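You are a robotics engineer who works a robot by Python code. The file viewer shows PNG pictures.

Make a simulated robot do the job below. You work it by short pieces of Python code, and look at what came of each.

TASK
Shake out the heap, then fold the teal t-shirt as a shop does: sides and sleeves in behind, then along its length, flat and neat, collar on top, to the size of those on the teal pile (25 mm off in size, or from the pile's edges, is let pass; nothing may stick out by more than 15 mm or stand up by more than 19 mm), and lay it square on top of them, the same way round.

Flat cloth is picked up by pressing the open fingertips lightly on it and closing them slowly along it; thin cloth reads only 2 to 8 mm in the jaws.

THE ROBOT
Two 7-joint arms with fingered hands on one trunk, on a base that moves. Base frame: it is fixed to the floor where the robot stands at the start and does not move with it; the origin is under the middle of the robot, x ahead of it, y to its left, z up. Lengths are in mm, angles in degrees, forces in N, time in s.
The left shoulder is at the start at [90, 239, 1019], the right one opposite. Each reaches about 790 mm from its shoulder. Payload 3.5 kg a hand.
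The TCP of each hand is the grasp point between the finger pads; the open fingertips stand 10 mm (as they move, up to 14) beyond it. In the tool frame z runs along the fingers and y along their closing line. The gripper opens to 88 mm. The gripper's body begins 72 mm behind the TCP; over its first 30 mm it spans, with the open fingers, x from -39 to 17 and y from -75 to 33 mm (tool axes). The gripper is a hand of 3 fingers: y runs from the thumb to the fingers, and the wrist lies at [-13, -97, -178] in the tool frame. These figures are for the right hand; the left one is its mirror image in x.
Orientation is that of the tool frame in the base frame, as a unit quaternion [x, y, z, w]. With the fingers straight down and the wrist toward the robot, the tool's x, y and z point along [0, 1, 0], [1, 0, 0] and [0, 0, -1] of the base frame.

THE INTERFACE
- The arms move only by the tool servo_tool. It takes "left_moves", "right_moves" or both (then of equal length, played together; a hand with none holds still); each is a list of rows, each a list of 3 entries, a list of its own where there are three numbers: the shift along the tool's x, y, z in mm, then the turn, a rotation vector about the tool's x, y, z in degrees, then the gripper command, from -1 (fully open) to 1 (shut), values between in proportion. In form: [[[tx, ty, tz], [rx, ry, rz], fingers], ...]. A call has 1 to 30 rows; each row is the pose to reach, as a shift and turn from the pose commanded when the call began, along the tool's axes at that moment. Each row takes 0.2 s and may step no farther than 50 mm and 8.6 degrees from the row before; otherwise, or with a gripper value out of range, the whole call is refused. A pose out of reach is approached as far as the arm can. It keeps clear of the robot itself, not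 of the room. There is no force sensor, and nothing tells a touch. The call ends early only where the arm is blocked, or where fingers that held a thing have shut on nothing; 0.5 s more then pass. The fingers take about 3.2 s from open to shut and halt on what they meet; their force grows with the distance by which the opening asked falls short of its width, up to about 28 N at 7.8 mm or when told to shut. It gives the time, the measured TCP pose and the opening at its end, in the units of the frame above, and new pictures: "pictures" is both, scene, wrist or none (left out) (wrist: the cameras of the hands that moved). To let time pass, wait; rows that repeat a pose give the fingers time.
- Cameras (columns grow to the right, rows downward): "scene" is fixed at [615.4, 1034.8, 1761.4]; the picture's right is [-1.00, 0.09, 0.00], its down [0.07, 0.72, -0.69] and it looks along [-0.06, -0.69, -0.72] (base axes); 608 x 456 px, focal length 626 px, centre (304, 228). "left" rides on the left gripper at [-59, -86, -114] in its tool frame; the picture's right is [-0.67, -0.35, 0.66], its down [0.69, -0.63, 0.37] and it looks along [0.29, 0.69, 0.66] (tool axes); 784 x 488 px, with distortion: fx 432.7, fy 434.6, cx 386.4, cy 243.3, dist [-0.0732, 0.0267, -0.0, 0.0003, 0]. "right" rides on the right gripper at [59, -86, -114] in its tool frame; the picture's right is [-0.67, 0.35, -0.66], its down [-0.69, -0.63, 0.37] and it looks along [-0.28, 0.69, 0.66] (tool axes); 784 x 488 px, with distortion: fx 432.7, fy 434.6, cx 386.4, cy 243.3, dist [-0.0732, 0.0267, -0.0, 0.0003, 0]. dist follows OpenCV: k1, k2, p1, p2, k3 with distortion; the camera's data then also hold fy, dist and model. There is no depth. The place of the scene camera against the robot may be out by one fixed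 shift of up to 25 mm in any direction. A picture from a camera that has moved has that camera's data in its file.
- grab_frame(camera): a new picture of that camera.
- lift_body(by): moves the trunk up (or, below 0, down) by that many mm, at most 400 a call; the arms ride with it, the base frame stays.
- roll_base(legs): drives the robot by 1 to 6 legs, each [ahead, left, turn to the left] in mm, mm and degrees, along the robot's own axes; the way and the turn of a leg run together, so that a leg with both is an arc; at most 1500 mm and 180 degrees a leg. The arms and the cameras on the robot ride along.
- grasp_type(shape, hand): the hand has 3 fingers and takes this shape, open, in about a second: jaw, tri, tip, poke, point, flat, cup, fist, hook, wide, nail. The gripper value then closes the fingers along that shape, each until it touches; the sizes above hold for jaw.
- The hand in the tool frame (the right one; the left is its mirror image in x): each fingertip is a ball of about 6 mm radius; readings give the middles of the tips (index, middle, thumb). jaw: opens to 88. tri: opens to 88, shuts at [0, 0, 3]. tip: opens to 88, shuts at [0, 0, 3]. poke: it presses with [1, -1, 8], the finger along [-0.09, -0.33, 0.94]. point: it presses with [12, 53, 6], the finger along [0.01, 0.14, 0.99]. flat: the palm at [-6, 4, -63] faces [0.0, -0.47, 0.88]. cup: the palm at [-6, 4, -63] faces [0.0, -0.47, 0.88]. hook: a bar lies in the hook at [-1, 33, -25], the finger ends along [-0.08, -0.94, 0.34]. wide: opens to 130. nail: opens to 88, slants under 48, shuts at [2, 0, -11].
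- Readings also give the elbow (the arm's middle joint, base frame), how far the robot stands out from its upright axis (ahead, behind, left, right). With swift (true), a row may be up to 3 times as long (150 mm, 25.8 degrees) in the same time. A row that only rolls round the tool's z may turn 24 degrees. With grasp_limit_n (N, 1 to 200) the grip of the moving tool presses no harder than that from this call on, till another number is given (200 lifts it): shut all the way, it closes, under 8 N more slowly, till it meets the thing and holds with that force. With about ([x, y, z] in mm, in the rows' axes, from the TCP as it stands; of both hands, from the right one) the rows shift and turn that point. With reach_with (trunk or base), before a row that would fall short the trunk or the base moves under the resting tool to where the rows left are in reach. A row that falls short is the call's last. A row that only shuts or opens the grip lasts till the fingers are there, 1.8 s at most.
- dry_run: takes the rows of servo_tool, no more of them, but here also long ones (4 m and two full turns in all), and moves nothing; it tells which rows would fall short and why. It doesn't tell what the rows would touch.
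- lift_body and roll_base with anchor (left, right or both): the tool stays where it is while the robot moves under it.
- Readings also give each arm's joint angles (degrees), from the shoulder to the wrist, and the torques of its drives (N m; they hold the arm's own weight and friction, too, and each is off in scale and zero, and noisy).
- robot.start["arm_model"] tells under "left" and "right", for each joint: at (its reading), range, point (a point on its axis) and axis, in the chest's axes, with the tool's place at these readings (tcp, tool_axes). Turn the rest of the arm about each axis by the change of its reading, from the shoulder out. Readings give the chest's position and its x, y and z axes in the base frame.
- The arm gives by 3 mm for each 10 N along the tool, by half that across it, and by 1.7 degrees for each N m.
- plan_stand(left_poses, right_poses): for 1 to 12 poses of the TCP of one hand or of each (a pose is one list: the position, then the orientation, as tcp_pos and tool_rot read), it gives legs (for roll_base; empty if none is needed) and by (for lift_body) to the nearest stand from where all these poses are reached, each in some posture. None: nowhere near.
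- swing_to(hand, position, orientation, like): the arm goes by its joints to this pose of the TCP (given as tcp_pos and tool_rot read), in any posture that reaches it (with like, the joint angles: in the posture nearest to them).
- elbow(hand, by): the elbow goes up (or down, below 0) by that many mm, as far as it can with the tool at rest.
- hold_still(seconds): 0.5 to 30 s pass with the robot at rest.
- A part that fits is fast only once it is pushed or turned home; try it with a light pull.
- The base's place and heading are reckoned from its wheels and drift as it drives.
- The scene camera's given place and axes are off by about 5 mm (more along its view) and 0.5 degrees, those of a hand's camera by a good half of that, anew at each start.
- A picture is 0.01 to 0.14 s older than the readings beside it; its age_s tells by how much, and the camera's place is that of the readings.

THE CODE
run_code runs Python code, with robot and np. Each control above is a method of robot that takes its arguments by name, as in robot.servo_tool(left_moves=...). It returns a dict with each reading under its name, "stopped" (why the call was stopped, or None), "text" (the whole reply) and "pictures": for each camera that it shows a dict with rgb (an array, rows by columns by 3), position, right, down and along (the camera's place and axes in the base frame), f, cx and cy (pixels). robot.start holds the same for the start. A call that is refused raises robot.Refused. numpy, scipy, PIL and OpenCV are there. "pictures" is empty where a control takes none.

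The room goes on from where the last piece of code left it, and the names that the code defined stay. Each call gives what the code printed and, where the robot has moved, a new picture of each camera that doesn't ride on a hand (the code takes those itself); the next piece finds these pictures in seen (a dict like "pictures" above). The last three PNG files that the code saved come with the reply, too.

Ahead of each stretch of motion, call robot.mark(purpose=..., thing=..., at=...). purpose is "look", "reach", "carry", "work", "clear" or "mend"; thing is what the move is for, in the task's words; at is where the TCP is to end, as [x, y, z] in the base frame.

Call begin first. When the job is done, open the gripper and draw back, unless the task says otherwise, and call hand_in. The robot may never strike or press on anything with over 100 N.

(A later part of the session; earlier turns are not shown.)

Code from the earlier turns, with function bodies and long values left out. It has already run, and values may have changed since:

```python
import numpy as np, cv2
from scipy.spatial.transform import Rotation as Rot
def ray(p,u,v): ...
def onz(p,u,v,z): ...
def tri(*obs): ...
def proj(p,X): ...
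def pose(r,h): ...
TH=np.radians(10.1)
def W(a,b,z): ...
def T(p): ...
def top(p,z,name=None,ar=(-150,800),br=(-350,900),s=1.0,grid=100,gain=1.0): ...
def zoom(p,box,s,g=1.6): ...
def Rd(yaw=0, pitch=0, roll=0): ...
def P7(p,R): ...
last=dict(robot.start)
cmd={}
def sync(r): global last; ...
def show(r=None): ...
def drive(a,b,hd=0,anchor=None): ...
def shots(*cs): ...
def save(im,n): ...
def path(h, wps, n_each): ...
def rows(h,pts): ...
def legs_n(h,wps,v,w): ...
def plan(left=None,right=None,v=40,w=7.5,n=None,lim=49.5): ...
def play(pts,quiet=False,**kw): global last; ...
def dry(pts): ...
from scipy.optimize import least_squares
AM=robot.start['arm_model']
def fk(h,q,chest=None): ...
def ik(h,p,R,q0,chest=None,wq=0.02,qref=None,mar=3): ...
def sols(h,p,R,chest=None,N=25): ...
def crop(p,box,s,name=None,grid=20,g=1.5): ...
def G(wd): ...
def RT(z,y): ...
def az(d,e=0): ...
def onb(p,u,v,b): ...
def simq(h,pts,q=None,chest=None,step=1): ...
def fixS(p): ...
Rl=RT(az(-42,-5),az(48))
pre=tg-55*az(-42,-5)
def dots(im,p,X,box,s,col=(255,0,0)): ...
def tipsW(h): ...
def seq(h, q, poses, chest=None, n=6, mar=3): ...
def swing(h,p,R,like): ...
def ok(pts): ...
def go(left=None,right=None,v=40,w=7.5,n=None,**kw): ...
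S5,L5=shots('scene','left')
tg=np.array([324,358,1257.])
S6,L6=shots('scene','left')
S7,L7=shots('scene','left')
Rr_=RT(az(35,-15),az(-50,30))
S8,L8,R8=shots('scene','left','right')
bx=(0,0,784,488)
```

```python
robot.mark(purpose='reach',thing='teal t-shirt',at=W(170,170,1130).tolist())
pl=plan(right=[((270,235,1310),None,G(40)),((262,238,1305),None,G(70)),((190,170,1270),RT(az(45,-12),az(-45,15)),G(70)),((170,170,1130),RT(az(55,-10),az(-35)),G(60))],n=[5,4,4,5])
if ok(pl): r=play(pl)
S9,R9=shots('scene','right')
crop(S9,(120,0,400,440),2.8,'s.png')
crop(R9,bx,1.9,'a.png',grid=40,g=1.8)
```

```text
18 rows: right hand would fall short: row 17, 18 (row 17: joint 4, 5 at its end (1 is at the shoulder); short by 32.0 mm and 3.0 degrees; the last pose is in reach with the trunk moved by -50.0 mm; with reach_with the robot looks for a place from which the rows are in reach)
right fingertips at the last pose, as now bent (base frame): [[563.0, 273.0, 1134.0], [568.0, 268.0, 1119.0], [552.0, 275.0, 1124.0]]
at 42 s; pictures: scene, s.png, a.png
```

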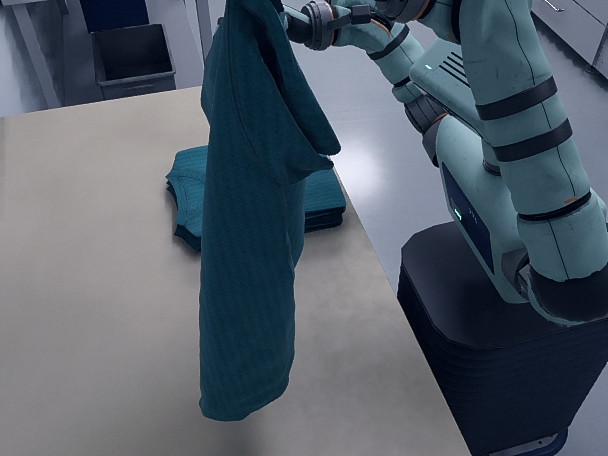

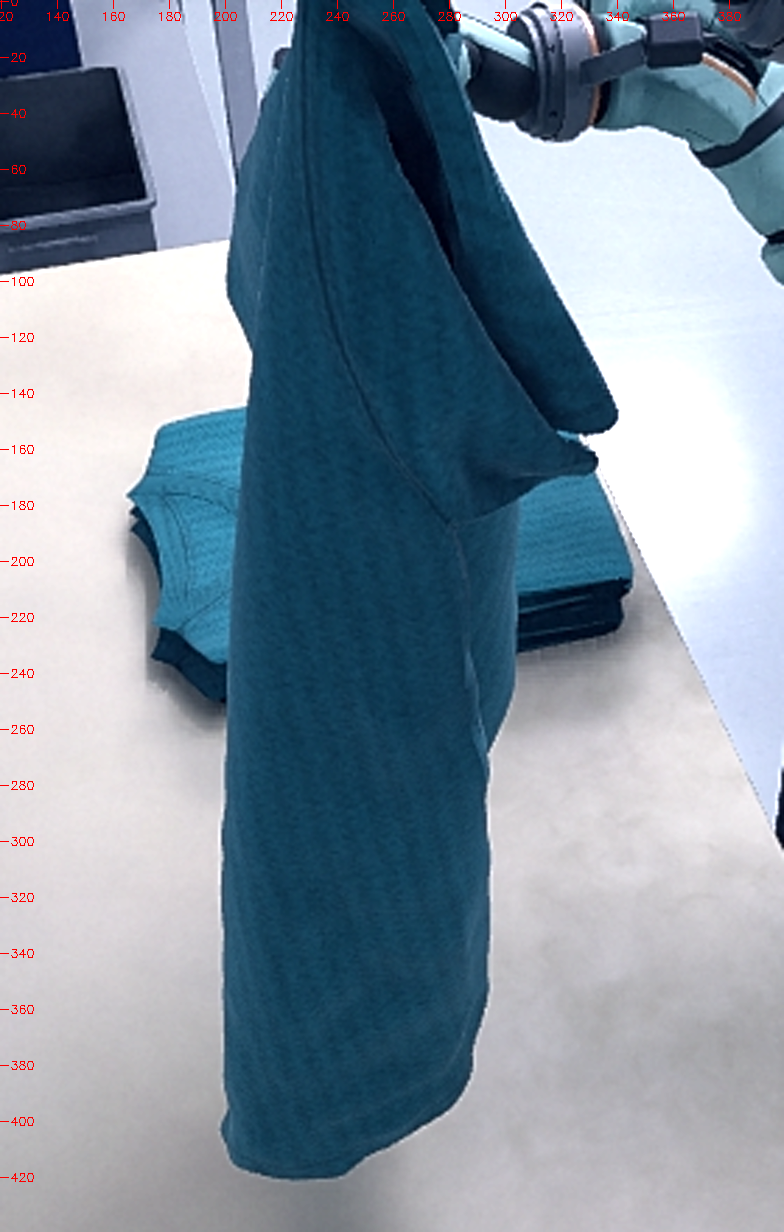

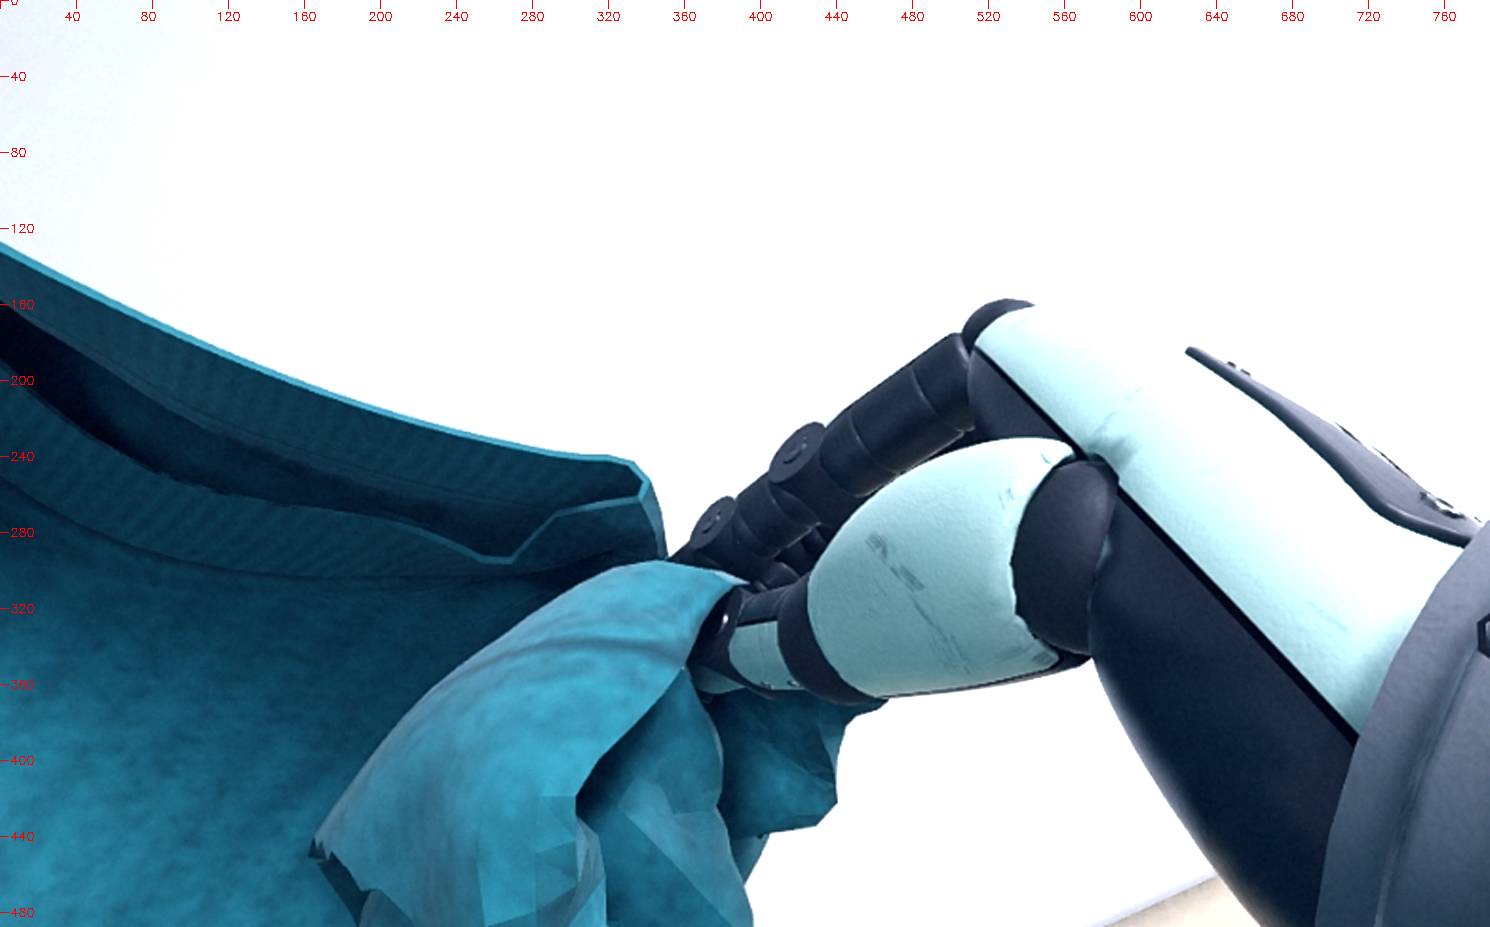

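```python
for e in [((215,190,1160),RT(az(75,-10),az(-15))),((230,200,1170),RT(az(70,-12),az(-20,10)))]:
    pl=plan(right=[((270,235,1310),None,G(40)),((262,238,1305),None,G(70)),((215,185,1270),RT(az(55,-12),az(-35,15)),G(70)),(e[0],e[1],G(60))],n=[5,4,4,5])
    if ok(pl): r=play(pl);break
S9,R9=shots('scene','right')
crop(S9,(120,0,400,456),2.6,'s.png')
crop(R9,bx,1.9,'a.png',grid=40,g=1.8)
```

```text
stopped None t 47.1 base [113.3, 253.3, 10.0] trunk [-112.0, 343.0] chest [178.1, 266.7, 1022.2]
left T [ 278.7  407.9 1534.9] dcmd [-0.9 -2.3 -0.1] dR 0.4 w 0.0 elbowT [  -8.  598. 1272.] q [159.0, 66.0, -70.0, 70.0, -136.0, 65.0, -158.0]
right T [ 215.   189.4 1160.1] dcmd [ 0.1 -0.6  0.1] dR 0.1 w 61.8 elbowT [  10. -235. 1147.] q [120.0, 86.0, -65.0, 138.0, -145.0, 54.0, -34.0]
at 49 s; pictures: scene, s.png, a.png
```

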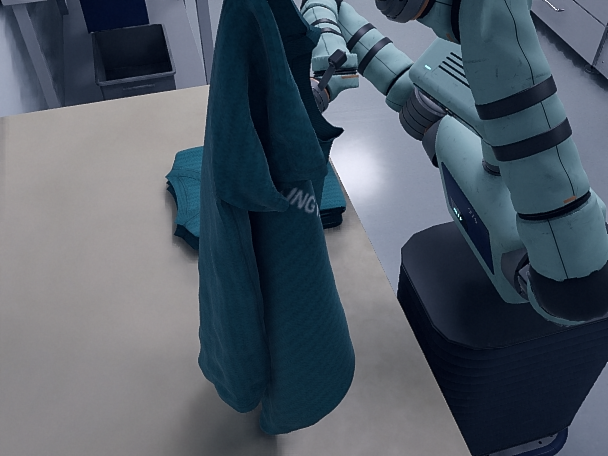

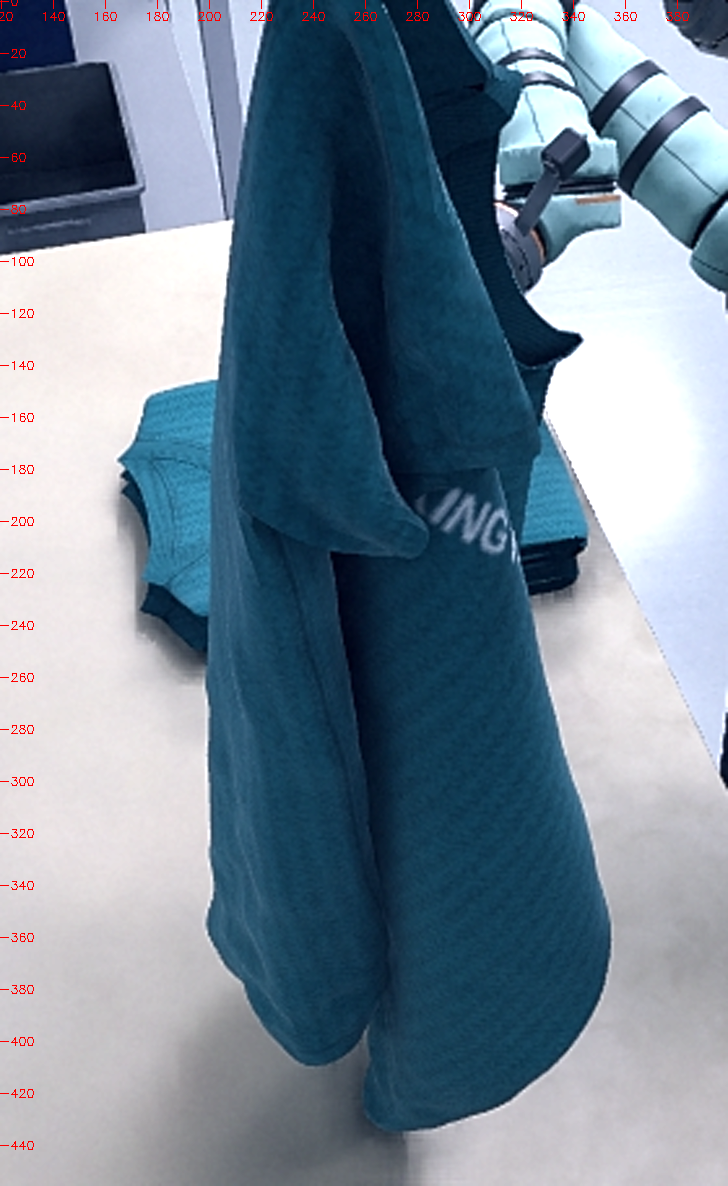

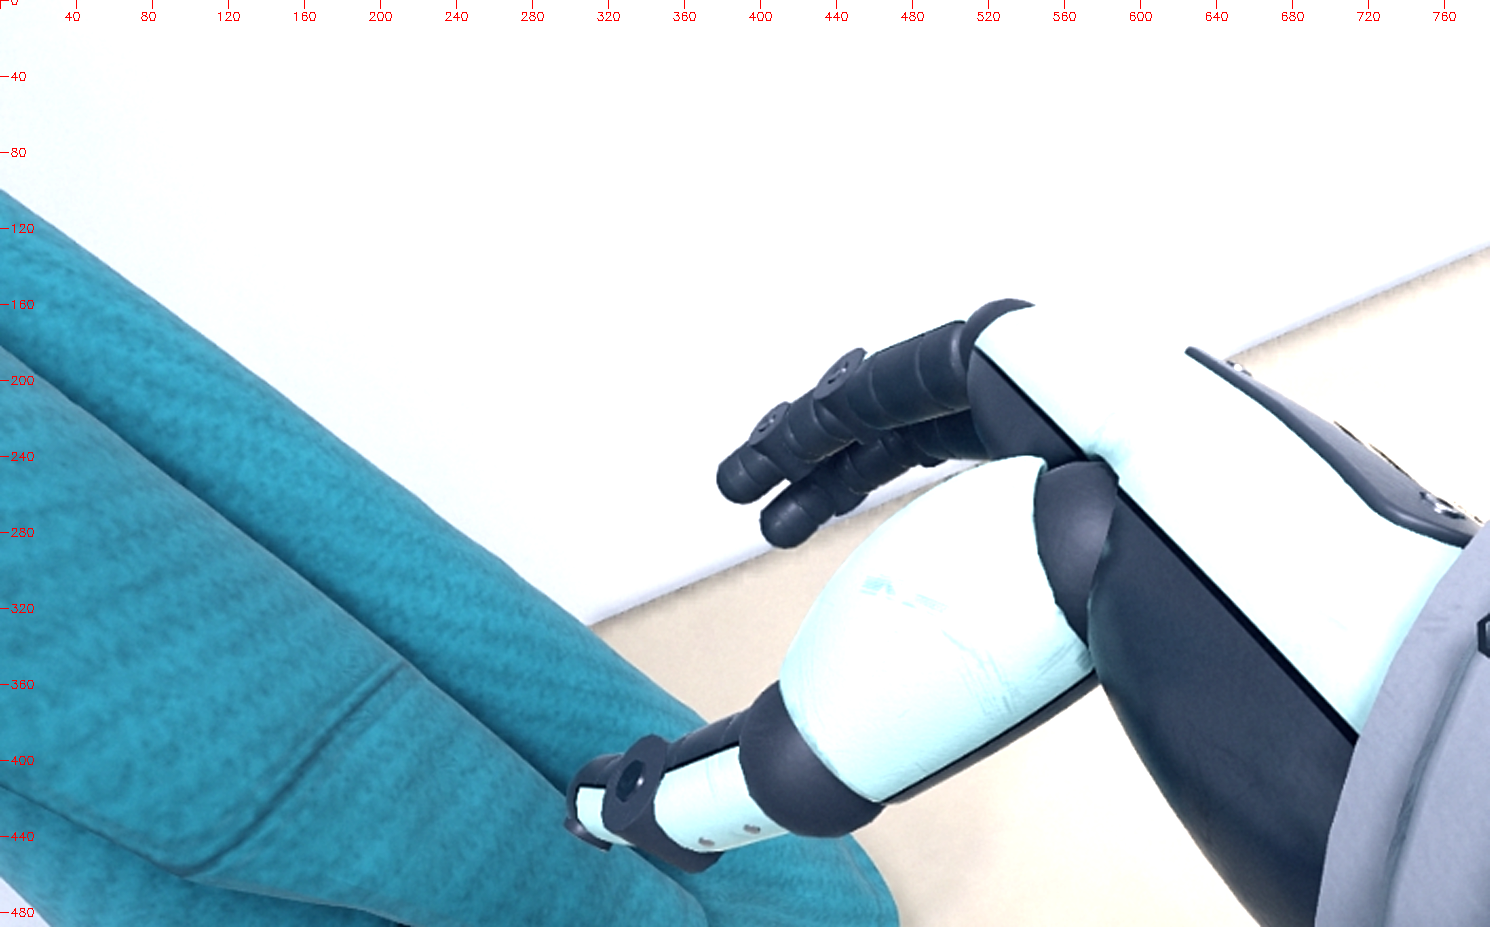

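```python
S10,R10=shots('scene','right')
o,d=ray(R10,105,460)
im=crop(S10,(200,60,400,360),4)
for s in range(220,380,20):
    X=o+d*s;print(s,T(X).round(),round(np.linalg.norm(X-cmd['left'][0])),proj(S10,X).round());dots(im,S10,X,(200,60),4)
save(im,'s.png')
crop(R10,(0,200,400,488),3,'a.png')
```

```text
220 [ 181.  307. 1169.] 393 [[318. 192.]]
240 [ 188.  325. 1163.] 393 [[317. 205.]]
260 [ 195.  343. 1156.] 394 [[315. 218.]]
280 [ 202.  360. 1150.] 396 [[314. 231.]]
300 [ 209.  378. 1144.] 399 [[313. 245.]]
320 [ 215.  396. 1138.] 403 [[312. 259.]]
340 [ 222.  414. 1131.] 408 [[310. 273.]]
360 [ 229.  431. 1125.] 414 [[309. 287.]]
at 49 s; pictures: s.png, a.png
```

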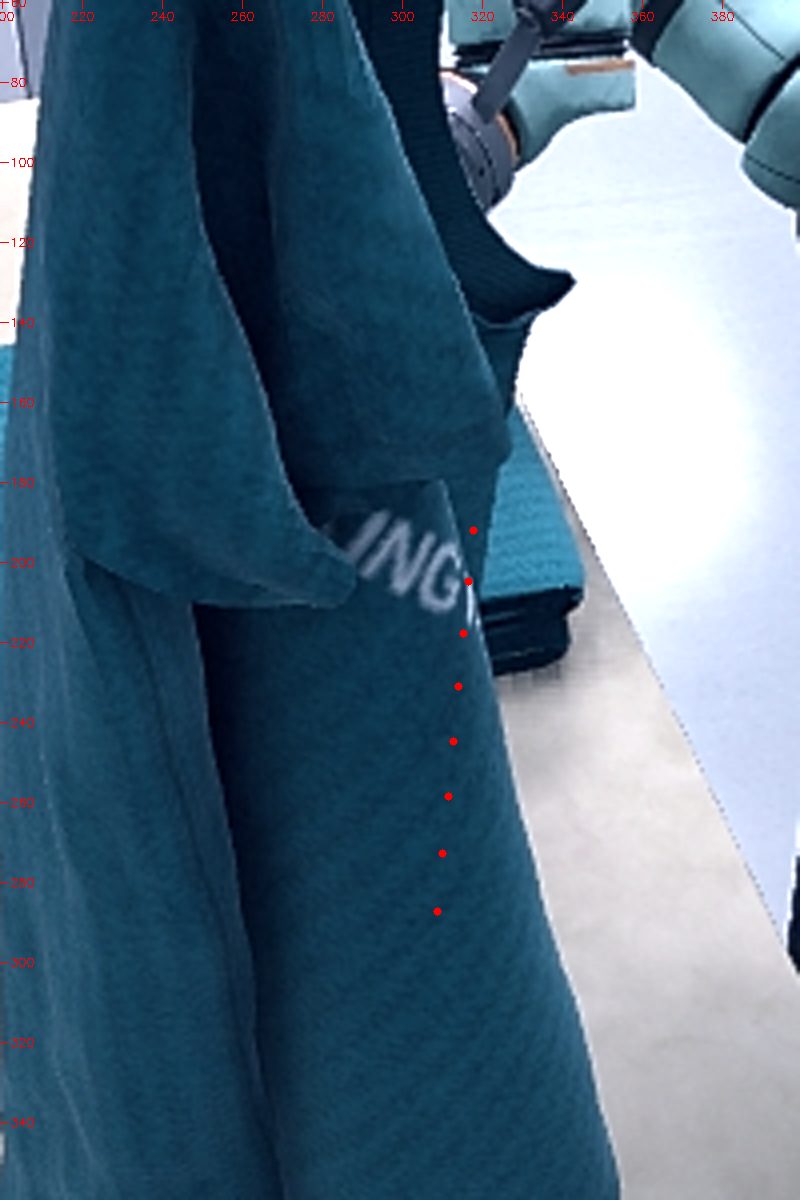

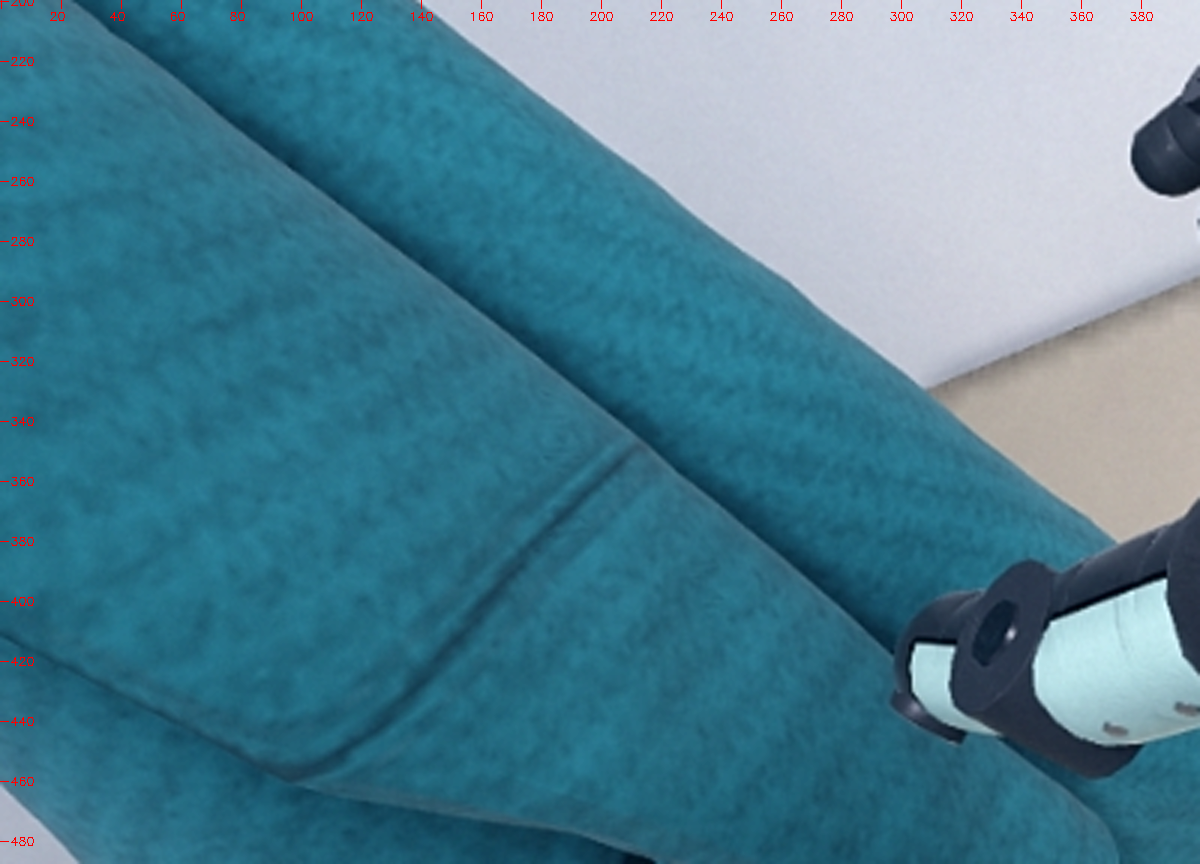

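```python
Rr_=RT(az(42,-5),az(-48))
robot.mark(purpose='reach',thing='teal t-shirt',at=W(195,325,1168).tolist())
r=go(right=[((175,240,1163),RT(az(58,-8),az(-32)),G(56)),((140,278,1166),Rr_,G(54))],v=30)
S11,R11=shots('scene','right')
im=crop(R11,bx,1.9,grid=40,g=1.6)
dots(im,R11,[o+d*s for s in range(200,300,10)],bx,1.9);save(im,'a.png')
```

```text
6 rows: right hand would fall short: row 4, 5, 6 (row 4: the arm would meet the robot's body; short by 19.0 mm and 5.0 degrees; the last pose is in reach with the trunk moved by 50.0 mm; with reach_with the robot looks for a place from which the rows are in reach)
right fingertips at the last pose, as now bent (base frame): [[539.0, 353.0, 1171.0], [537.0, 352.0, 1157.0], [480.0, 397.0, 1166.0]]
Traceback (most recent call last):
  File "code26", line 4, in <module>
    r=go(right=[((175,240,1163),RT(az(58,-8),az(-32)),G(56)),((140,278,1166),Rr_,G(54))],v=30)
  File "code20", line 12, in go
    if not ok(pl): raise RuntimeError('not in reach')
                   ^^^^^^^^^^^^^^^^^^^^^^^^^^^^^^^^^^
RuntimeError: not in reach
at 49 s; pictures: scene
```

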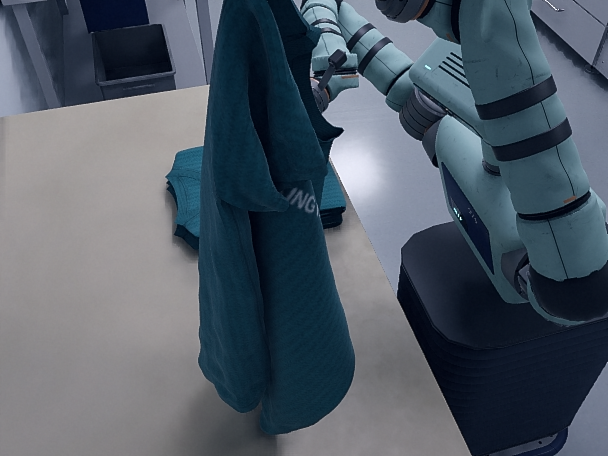

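```python
robot.mark(purpose='reach',thing='teal t-shirt',at=W(285,325,1168).tolist())
r=go(left=[((325,410,1535),Rd(-10,79),None),((370,410,1535),Rd(-10,88),None)],right=[((210,230,1163),RT(az(58,-8),az(-32)),G(56)),((222,272,1166),Rr_,G(54))],n=[4,4])
S11,R11=shots('scene','right')
crop(R11,bx,1.9,'a.png',grid=40,g=1.6)
crop(S11,(120,0,400,456),2.6,'s.png')
```

```text
stopped None t 50.7 base [113.3, 253.3, 10.0] trunk [-112.0, 343.0] chest [178.0, 267.0, 1023.1]
left T [ 369.3  408.3 1535.7] dcmd [-0.4 -1.8  0.7] dR 0.5 w 0.0 elbowT [  50.  586. 1233.] q [143.0, 61.0, -63.0, 65.0, -159.0, 38.0, -132.0]
right T [ 221.9  271.2 1166.6] dcmd [ 0.  -0.8  0.6] dR 0.2 w 55.8 elbowT [  21.  -38. 1290.] q [162.0, 47.0, -100.0, 129.0, -163.0, 107.0, -8.0]
at 52 s; pictures: scene, a.png, s.png
```

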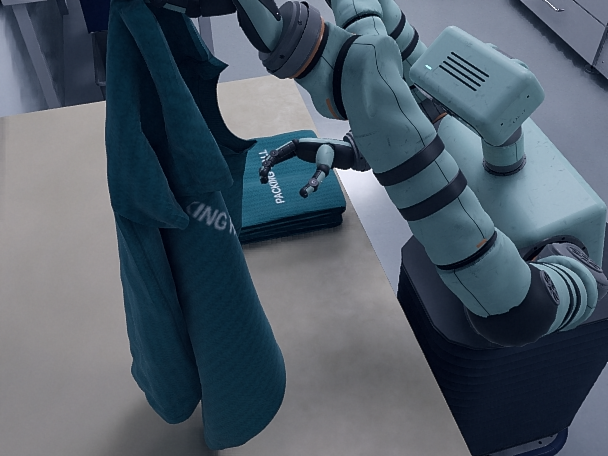

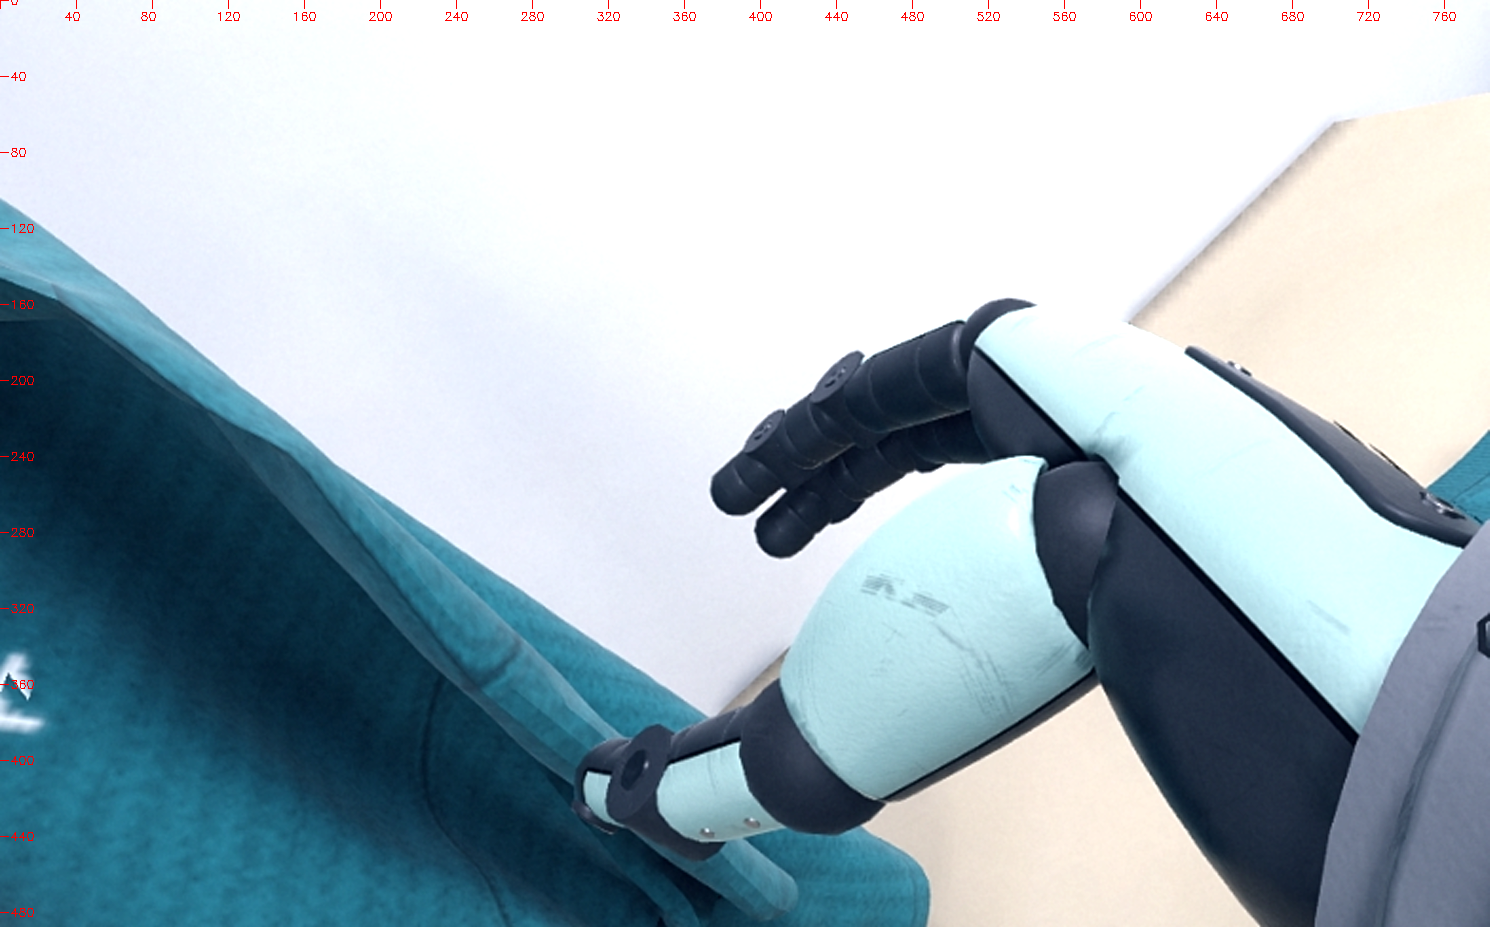

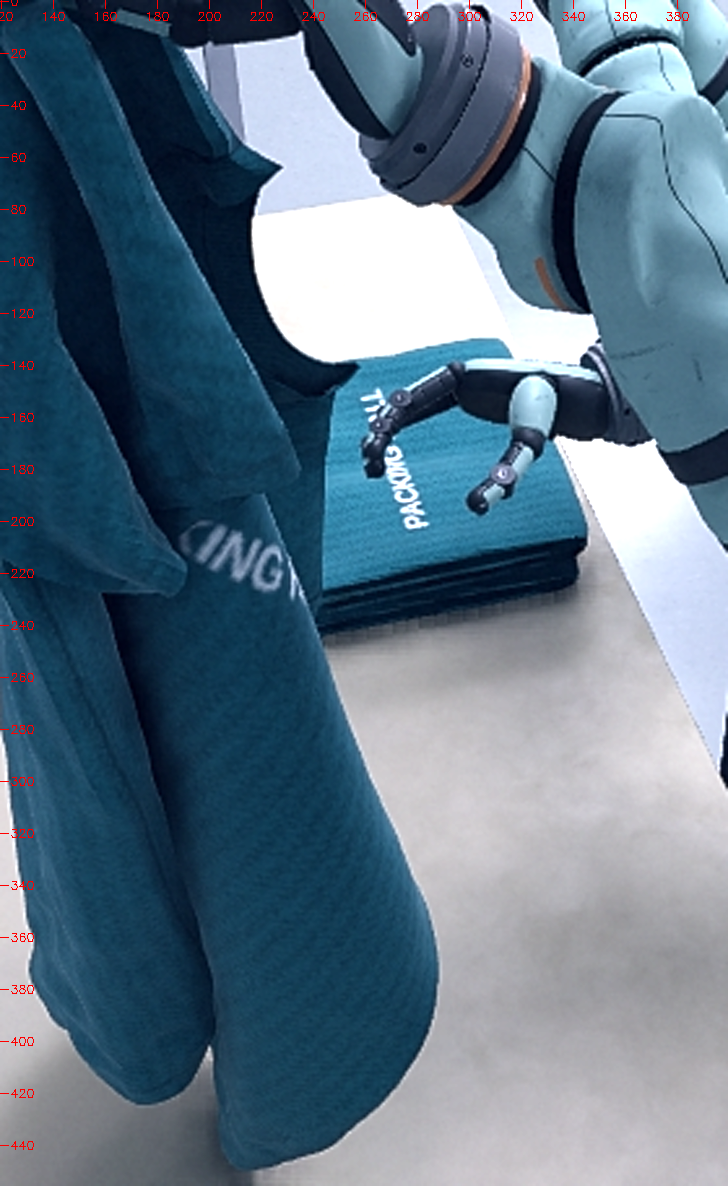

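```python
S12,R12=shots('scene','right')
o,d=ray(R12,245,358)
box=(200,120,330,280);im=crop(S12,box,6,g=2)
for s in range(140,260,15):
    X=o+d*s;print(s,T(X).round(),round(np.linalg.norm(X-cmd['left'][0])),proj(S12,X).round());dots(im,S12,X,box,6)
save(im,'s.png')
crop(R12,(120,230,400,488),4,'a.png',g=2)
```

```text
140 [ 211.  305. 1191.] 393 [[297. 183.]]
155 [ 224.  310. 1187.] 391 [[288. 189.]]
170 [ 238.  314. 1182.] 389 [[279. 196.]]
185 [ 251.  319. 1178.] 388 [[270. 202.]]
200 [ 265.  323. 1173.] 387 [[261. 209.]]
215 [ 278.  328. 1169.] 387 [[252. 216.]]
230 [ 292.  332. 1164.] 387 [[243. 222.]]
245 [ 305.  337. 1159.] 388 [[234. 229.]]
at 54 s; pictures: s.png, a.png
```

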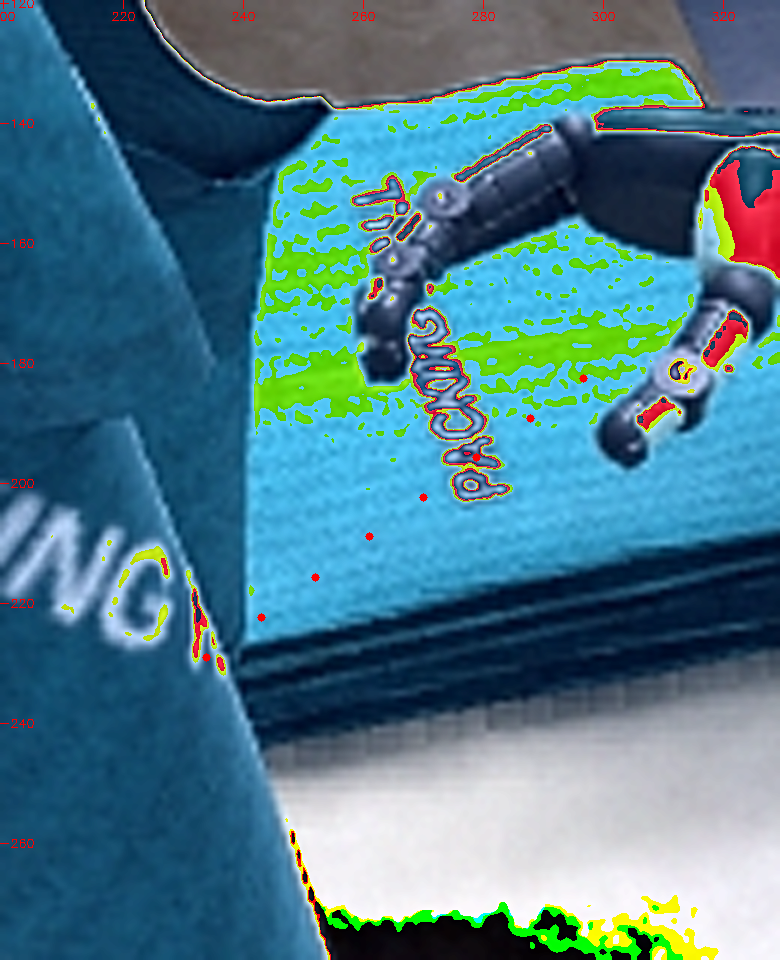

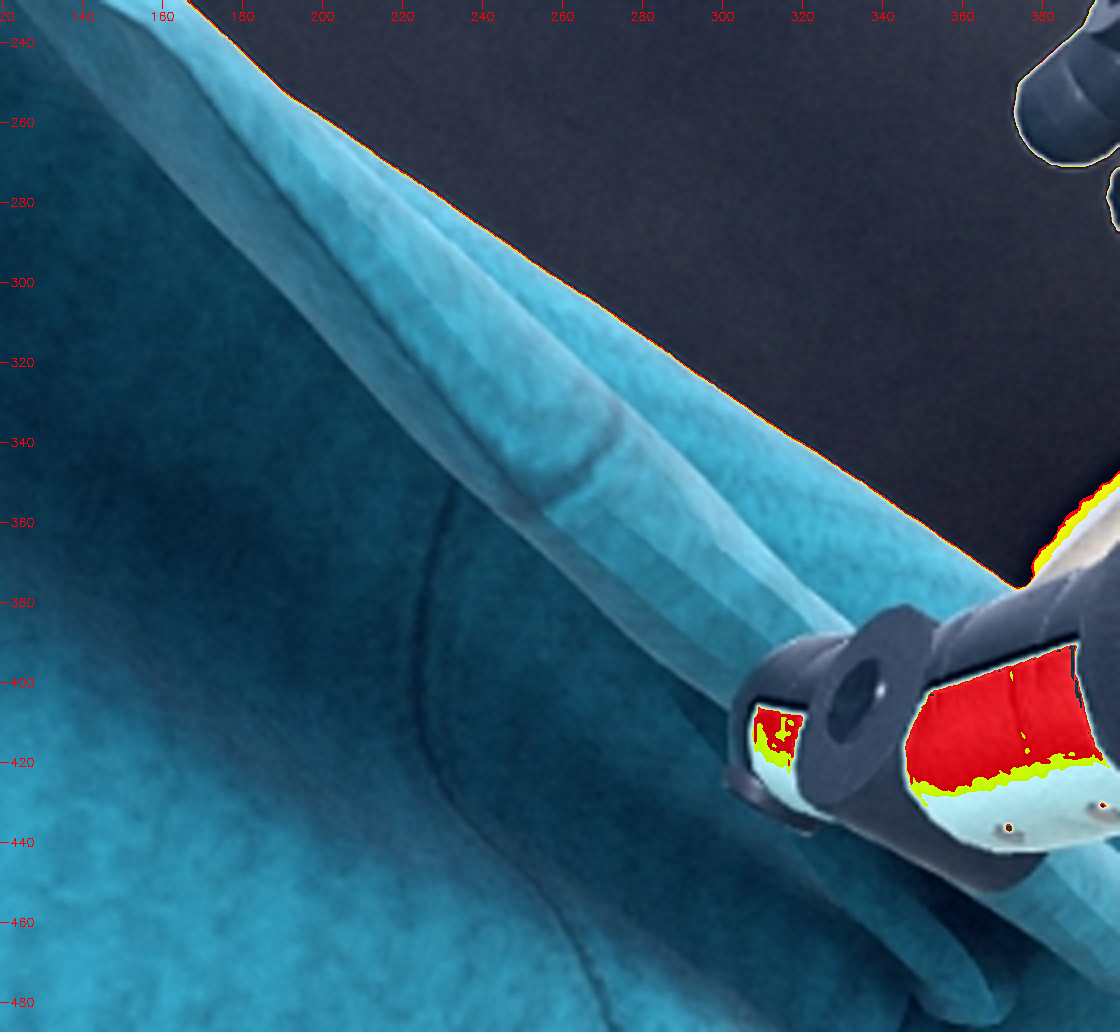

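```python
def zoom(p,box,s,g=1.6):
    x0,y0,x1,y1=box
    return np.clip(cv2.resize(p['rgb'][y0:y1,x0:x1],None,fx=s,fy=s,interpolation=cv2.INTER_CUBIC)*float(g),0,255).astype(np.uint8)
tg=np.array([316,331,1167.]);done=False
for a_ in [28,36,42]:
    Rr_=RT(az(a_,-5),az(a_-90))
    pl=plan(right=[(tg-45*az(a_,-5),Rr_,G(56)),(tg,Rr_,G(54))],n=[3,3])
    if ok(pl): r=play(pl);done=True;break
S13,R13=shots('scene','right')
crop(R13,bx,1.6,'a.png',grid=40,g=1.6)
crop(S13,(150,100,350,300),4,'s.png')
```

```text
stopped None t 55.9 base [113.3, 253.3, 10.0] trunk [-112.0, 343.0] chest [178.2, 267.9, 1023.0]
left T [ 369.3  409.3 1535.4] dcmd [-0.6 -0.9  0.4] dR 0.5 w 0.0 elbowT [  50.  586. 1233.] q [143.0, 61.0, -63.0, 65.0, -159.0, 38.0, -132.0]
right T [ 316.   330.1 1167.4] dcmd [ 0.1 -0.9  0.4] dR 0.2 w 55.8 elbowT [  48.   65. 1264.] q [157.0, 26.0, -105.0, 96.0, -159.0, 108.0, -15.0]
at 56 s; pictures: scene, a.png, s.png
```

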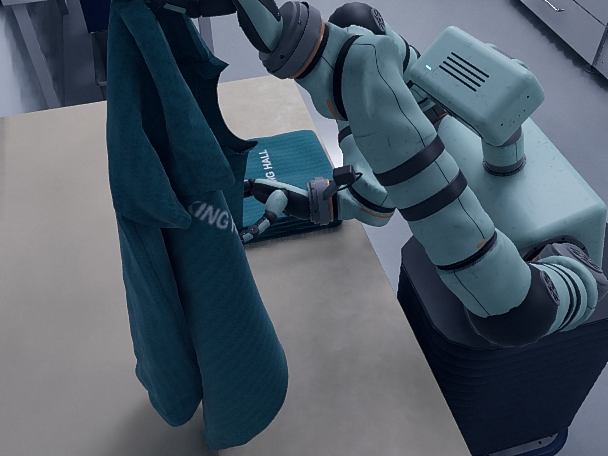

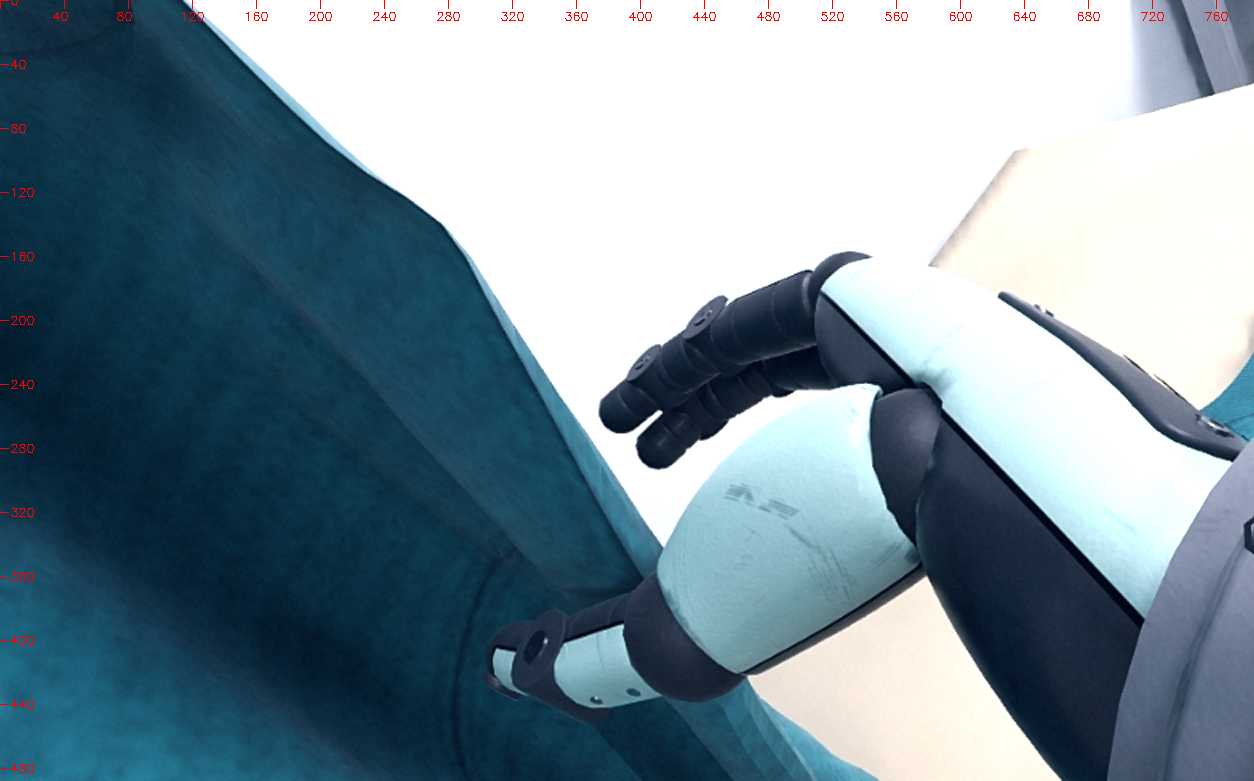

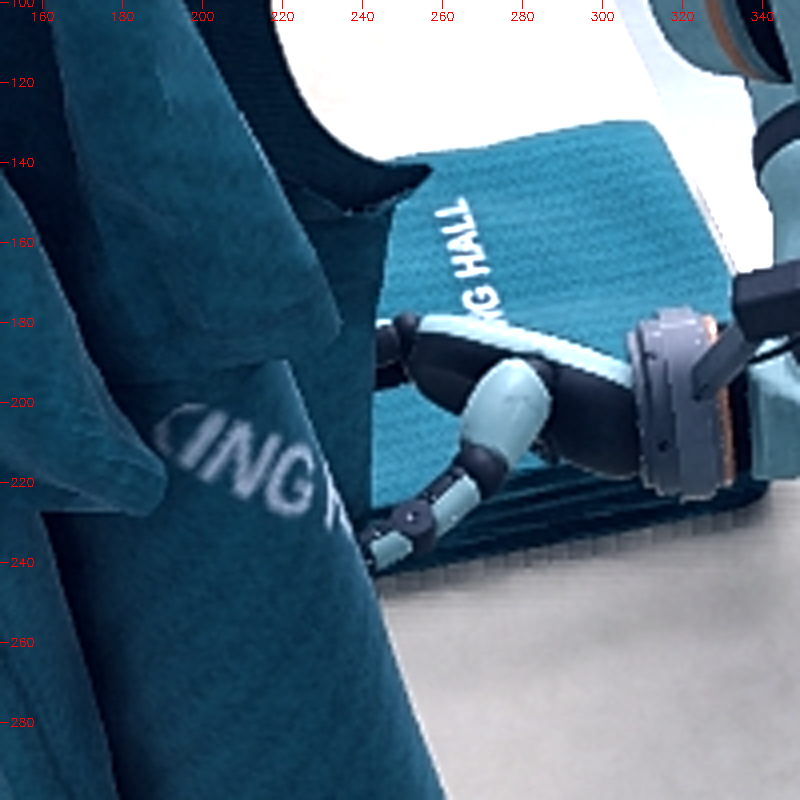

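```python
r=go(right=[(None,None,1),(None,None,1)],n=[1,1],quiet=True)
R14,=shots('right')
robot.mark(purpose='work',thing='teal t-shirt',at=W(290,45,1520).tolist())
pl=plan(left=[((340,420,1535),Rd(-10,82),None),((310,425,1530),Rd(-10,76),None),((290,425,1520),Rd(-8,72),None)],
        right=[((305,215,1235),RT(az(25,-10),az(-55,25)),None),((295,100,1360),RT(az(18,-15),az(-50,55)),None),((290,45,1520),Rd(8,72),None)],v=35)
print([round(np.linalg.norm(a[0]-b[0])) for a,b in zip(pl['left'],pl['right'])])
crop(R14,bx,1.2,'a.png',grid=40,g=1.6)
if ok(pl): r=play(pl)
```

```text
[374, 370, 367, 365, 364, 364, 365, 366, 367, 368, 369, 372, 376, 380]
14 rows: right hand would fall short: row 5, 6, 7, 8, 9 (row 5: joint 1, 5 at its end (1 is at the shoulder); short by 23.0 mm and 5.0 degrees; another posture of the arm reaches the last pose; with reach_with the robot looks for a place from which the rows are in reach)
left fingertips at the last pose, as now bent (base frame): [[631.0, 538.0, 1519.0], [630.0, 553.0, 1518.0], [629.0, 542.0, 1513.0]]
right fingertips at the last pose, as now bent (base frame): [[697.0, 176.0, 1522.0], [701.0, 160.0, 1520.0], [696.0, 169.0, 1513.0]]
at 61 s; pictures: scene, a.png
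```

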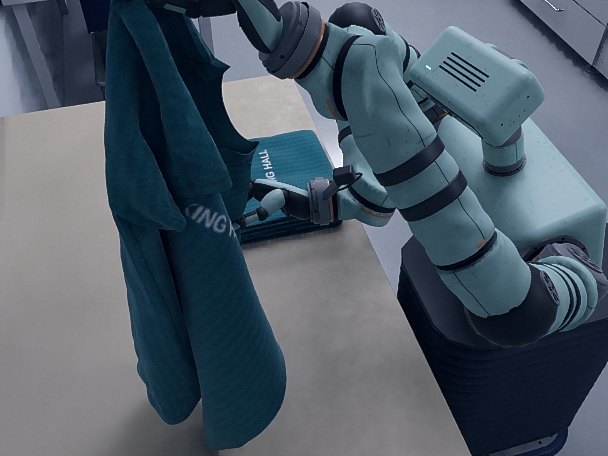

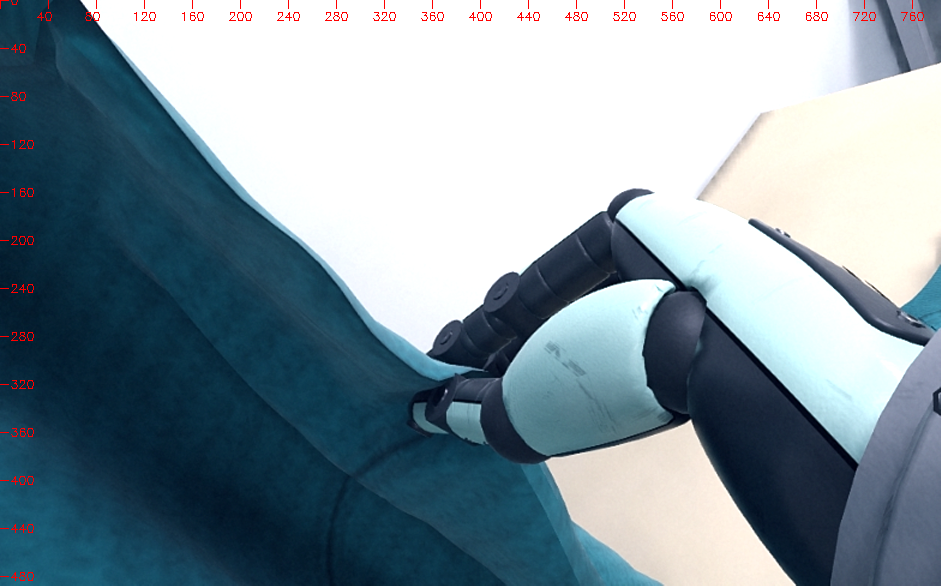

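```python
def iksoft(h,p,R,q0,chest=None,wR=0.5,wl=1.0,mar=25,ws=0.25,Wd=None):
    rg=np.array(AM[h]['range']);Rm=R.as_matrix();q0=np.array(q0,float)
    mm=np.array([mar,mar*.8,mar,mar*.5,mar,mar,mar])
    def f(q):
        a,B,pts=fk(h,q,chest);e=np.degrees(cv2.Rodrigues(Rm.T@B)[0].ravel())
        lim=np.maximum(0,q-(rg[:,1]-mm))+np.maximum(0,(rg[:,0]+mm)-q)
        return np.r_[5*(a-p),wR*e*(1 if Wd is None else np.array(Wd)),wl*lim**2/mm*2,ws*(q-q0),0.1*max(0,900-pts[3][2])]
    s=least_squares(f,np.clip(q0,rg[:,0]+1,rg[:,1]-1),bounds=(rg[:,0],rg[:,1]),max_nfev=80)
    a,B,_=fk(h,s.x,chest);return s.x,Rot.from_matrix(B),np.linalg.norm(a-p)
def soften(h,wps,q=None,chest=None,pr=True,**kw):
    q=np.array(last[h+'_joint angles'] if q is None else q);out=[]
    for p,R,g in wps:
        for k in range(2): q,Q,e=iksoft(h,W(*p),R,q,chest,**kw)
        Tq=Rot.from_euler('z',-TH)*Q
        if pr: print(h,np.round(p),'q',q.round(),'e',round(e,1),'off',np.degrees((R.inv()*Q).as_rotvec()).round(),'z',Tq.apply([0,0,1]).round(2),'y',Tq.apply([0,1,0]).round(2))
        out.append((p,Q,g))
    return out,q
wr,_=soften('right',[((305,215,1235),RT(az(25,-10),az(-55,25)),None),((295,100,1360),RT(az(18,-15),az(-50,55)),None),((290,45,1520),Rd(8,72),None)])
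wl,_=soften('left',[((340,420,1535),Rd(-10,82),None),((310,425,1530),Rd(-10,76),None),((290,425,1520),Rd(-8,72),None)])
pl=plan(left=wl,right=wr,v=35);print(ok(pl))
```

```text
right [ 305  215 1235] q [ 152.   59.  -88.  108. -146.   90.  -57.] e 0.0 off [ 20. -10.   9.] z [ 0.67  0.6  -0.44] y [ 0.72 -0.67  0.19]
right [ 295  100 1360] q [ 150.   79.  -78.  105. -145.   70. -101.] e 0.0 off [15.  5. -1.] z [ 0.78  0.47 -0.42] y [ 0.59 -0.32  0.74]
right [ 290   45 1520] q [ 150.   72.  -65.   79. -143.   55. -144.] e 0.0 off [-6.  5.  0.] z [ 0.95  0.22 -0.21] y [0.21 0.02 0.98]
left [ 340  420 1535] q [ 148.   66.  -67.   68. -142.   42. -143.] e 0.0 off [-0. -3.  1.] z [ 0.97 -0.21 -0.14] y [ 0.13 -0.04  0.99]
left [ 310  425 1530] q [ 149.   69.  -63.   73. -141.   52. -149.] e 0.0 off [-2. -2.  0.] z [ 0.96 -0.2  -0.2 ] y [ 0.2  -0.04  0.98]
left [ 290  425 1520] q [ 149.   71.  -62.   77. -142.   59. -150.] e 0.0 off [-3. -4. -0.] z [ 0.95 -0.2  -0.25] y [ 0.25 -0.03  0.97]
True
at 61 s; pictures: scene
```

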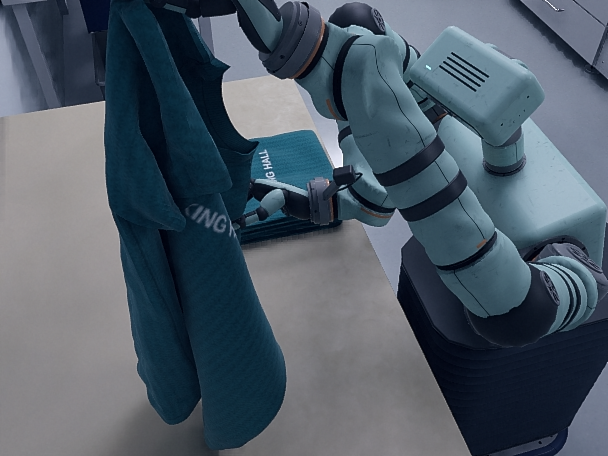

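```python
r=play(pl)
S15,L15,R15=shots('scene','left','right')
crop(S15,(120,0,450,456),2.6,'s.png',g=1.8)
save(np.vstack([crop(L15,bx,1.2,grid=40,g=1.6),crop(R15,bx,1.2,grid=40,g=1.6)]),'a.png')
```

```text
stopped None t 65.0 base [113.3, 253.3, 10.0] trunk [-112.0, 343.0] chest [177.8, 266.6, 1023.2]
left T [ 288.4  423.7 1520.5] dcmd [-1.4 -1.6  0.5] dR 0.3 w 0.0 elbowT [  -7.  628. 1252.] q [155.0, 72.0, -70.0, 78.0, -139.0, 56.0, -147.0]
right T [ 289.7   42.9 1520.9] dcmd [ 0.1 -2.1  0.9] dR 0.2 w 0.0 elbowT [ -16. -169. 1255.] q [158.0, 74.0, -78.0, 80.0, -138.0, 50.0, -139.0]
at 67 s; pictures: scene, s.png, a.png
```

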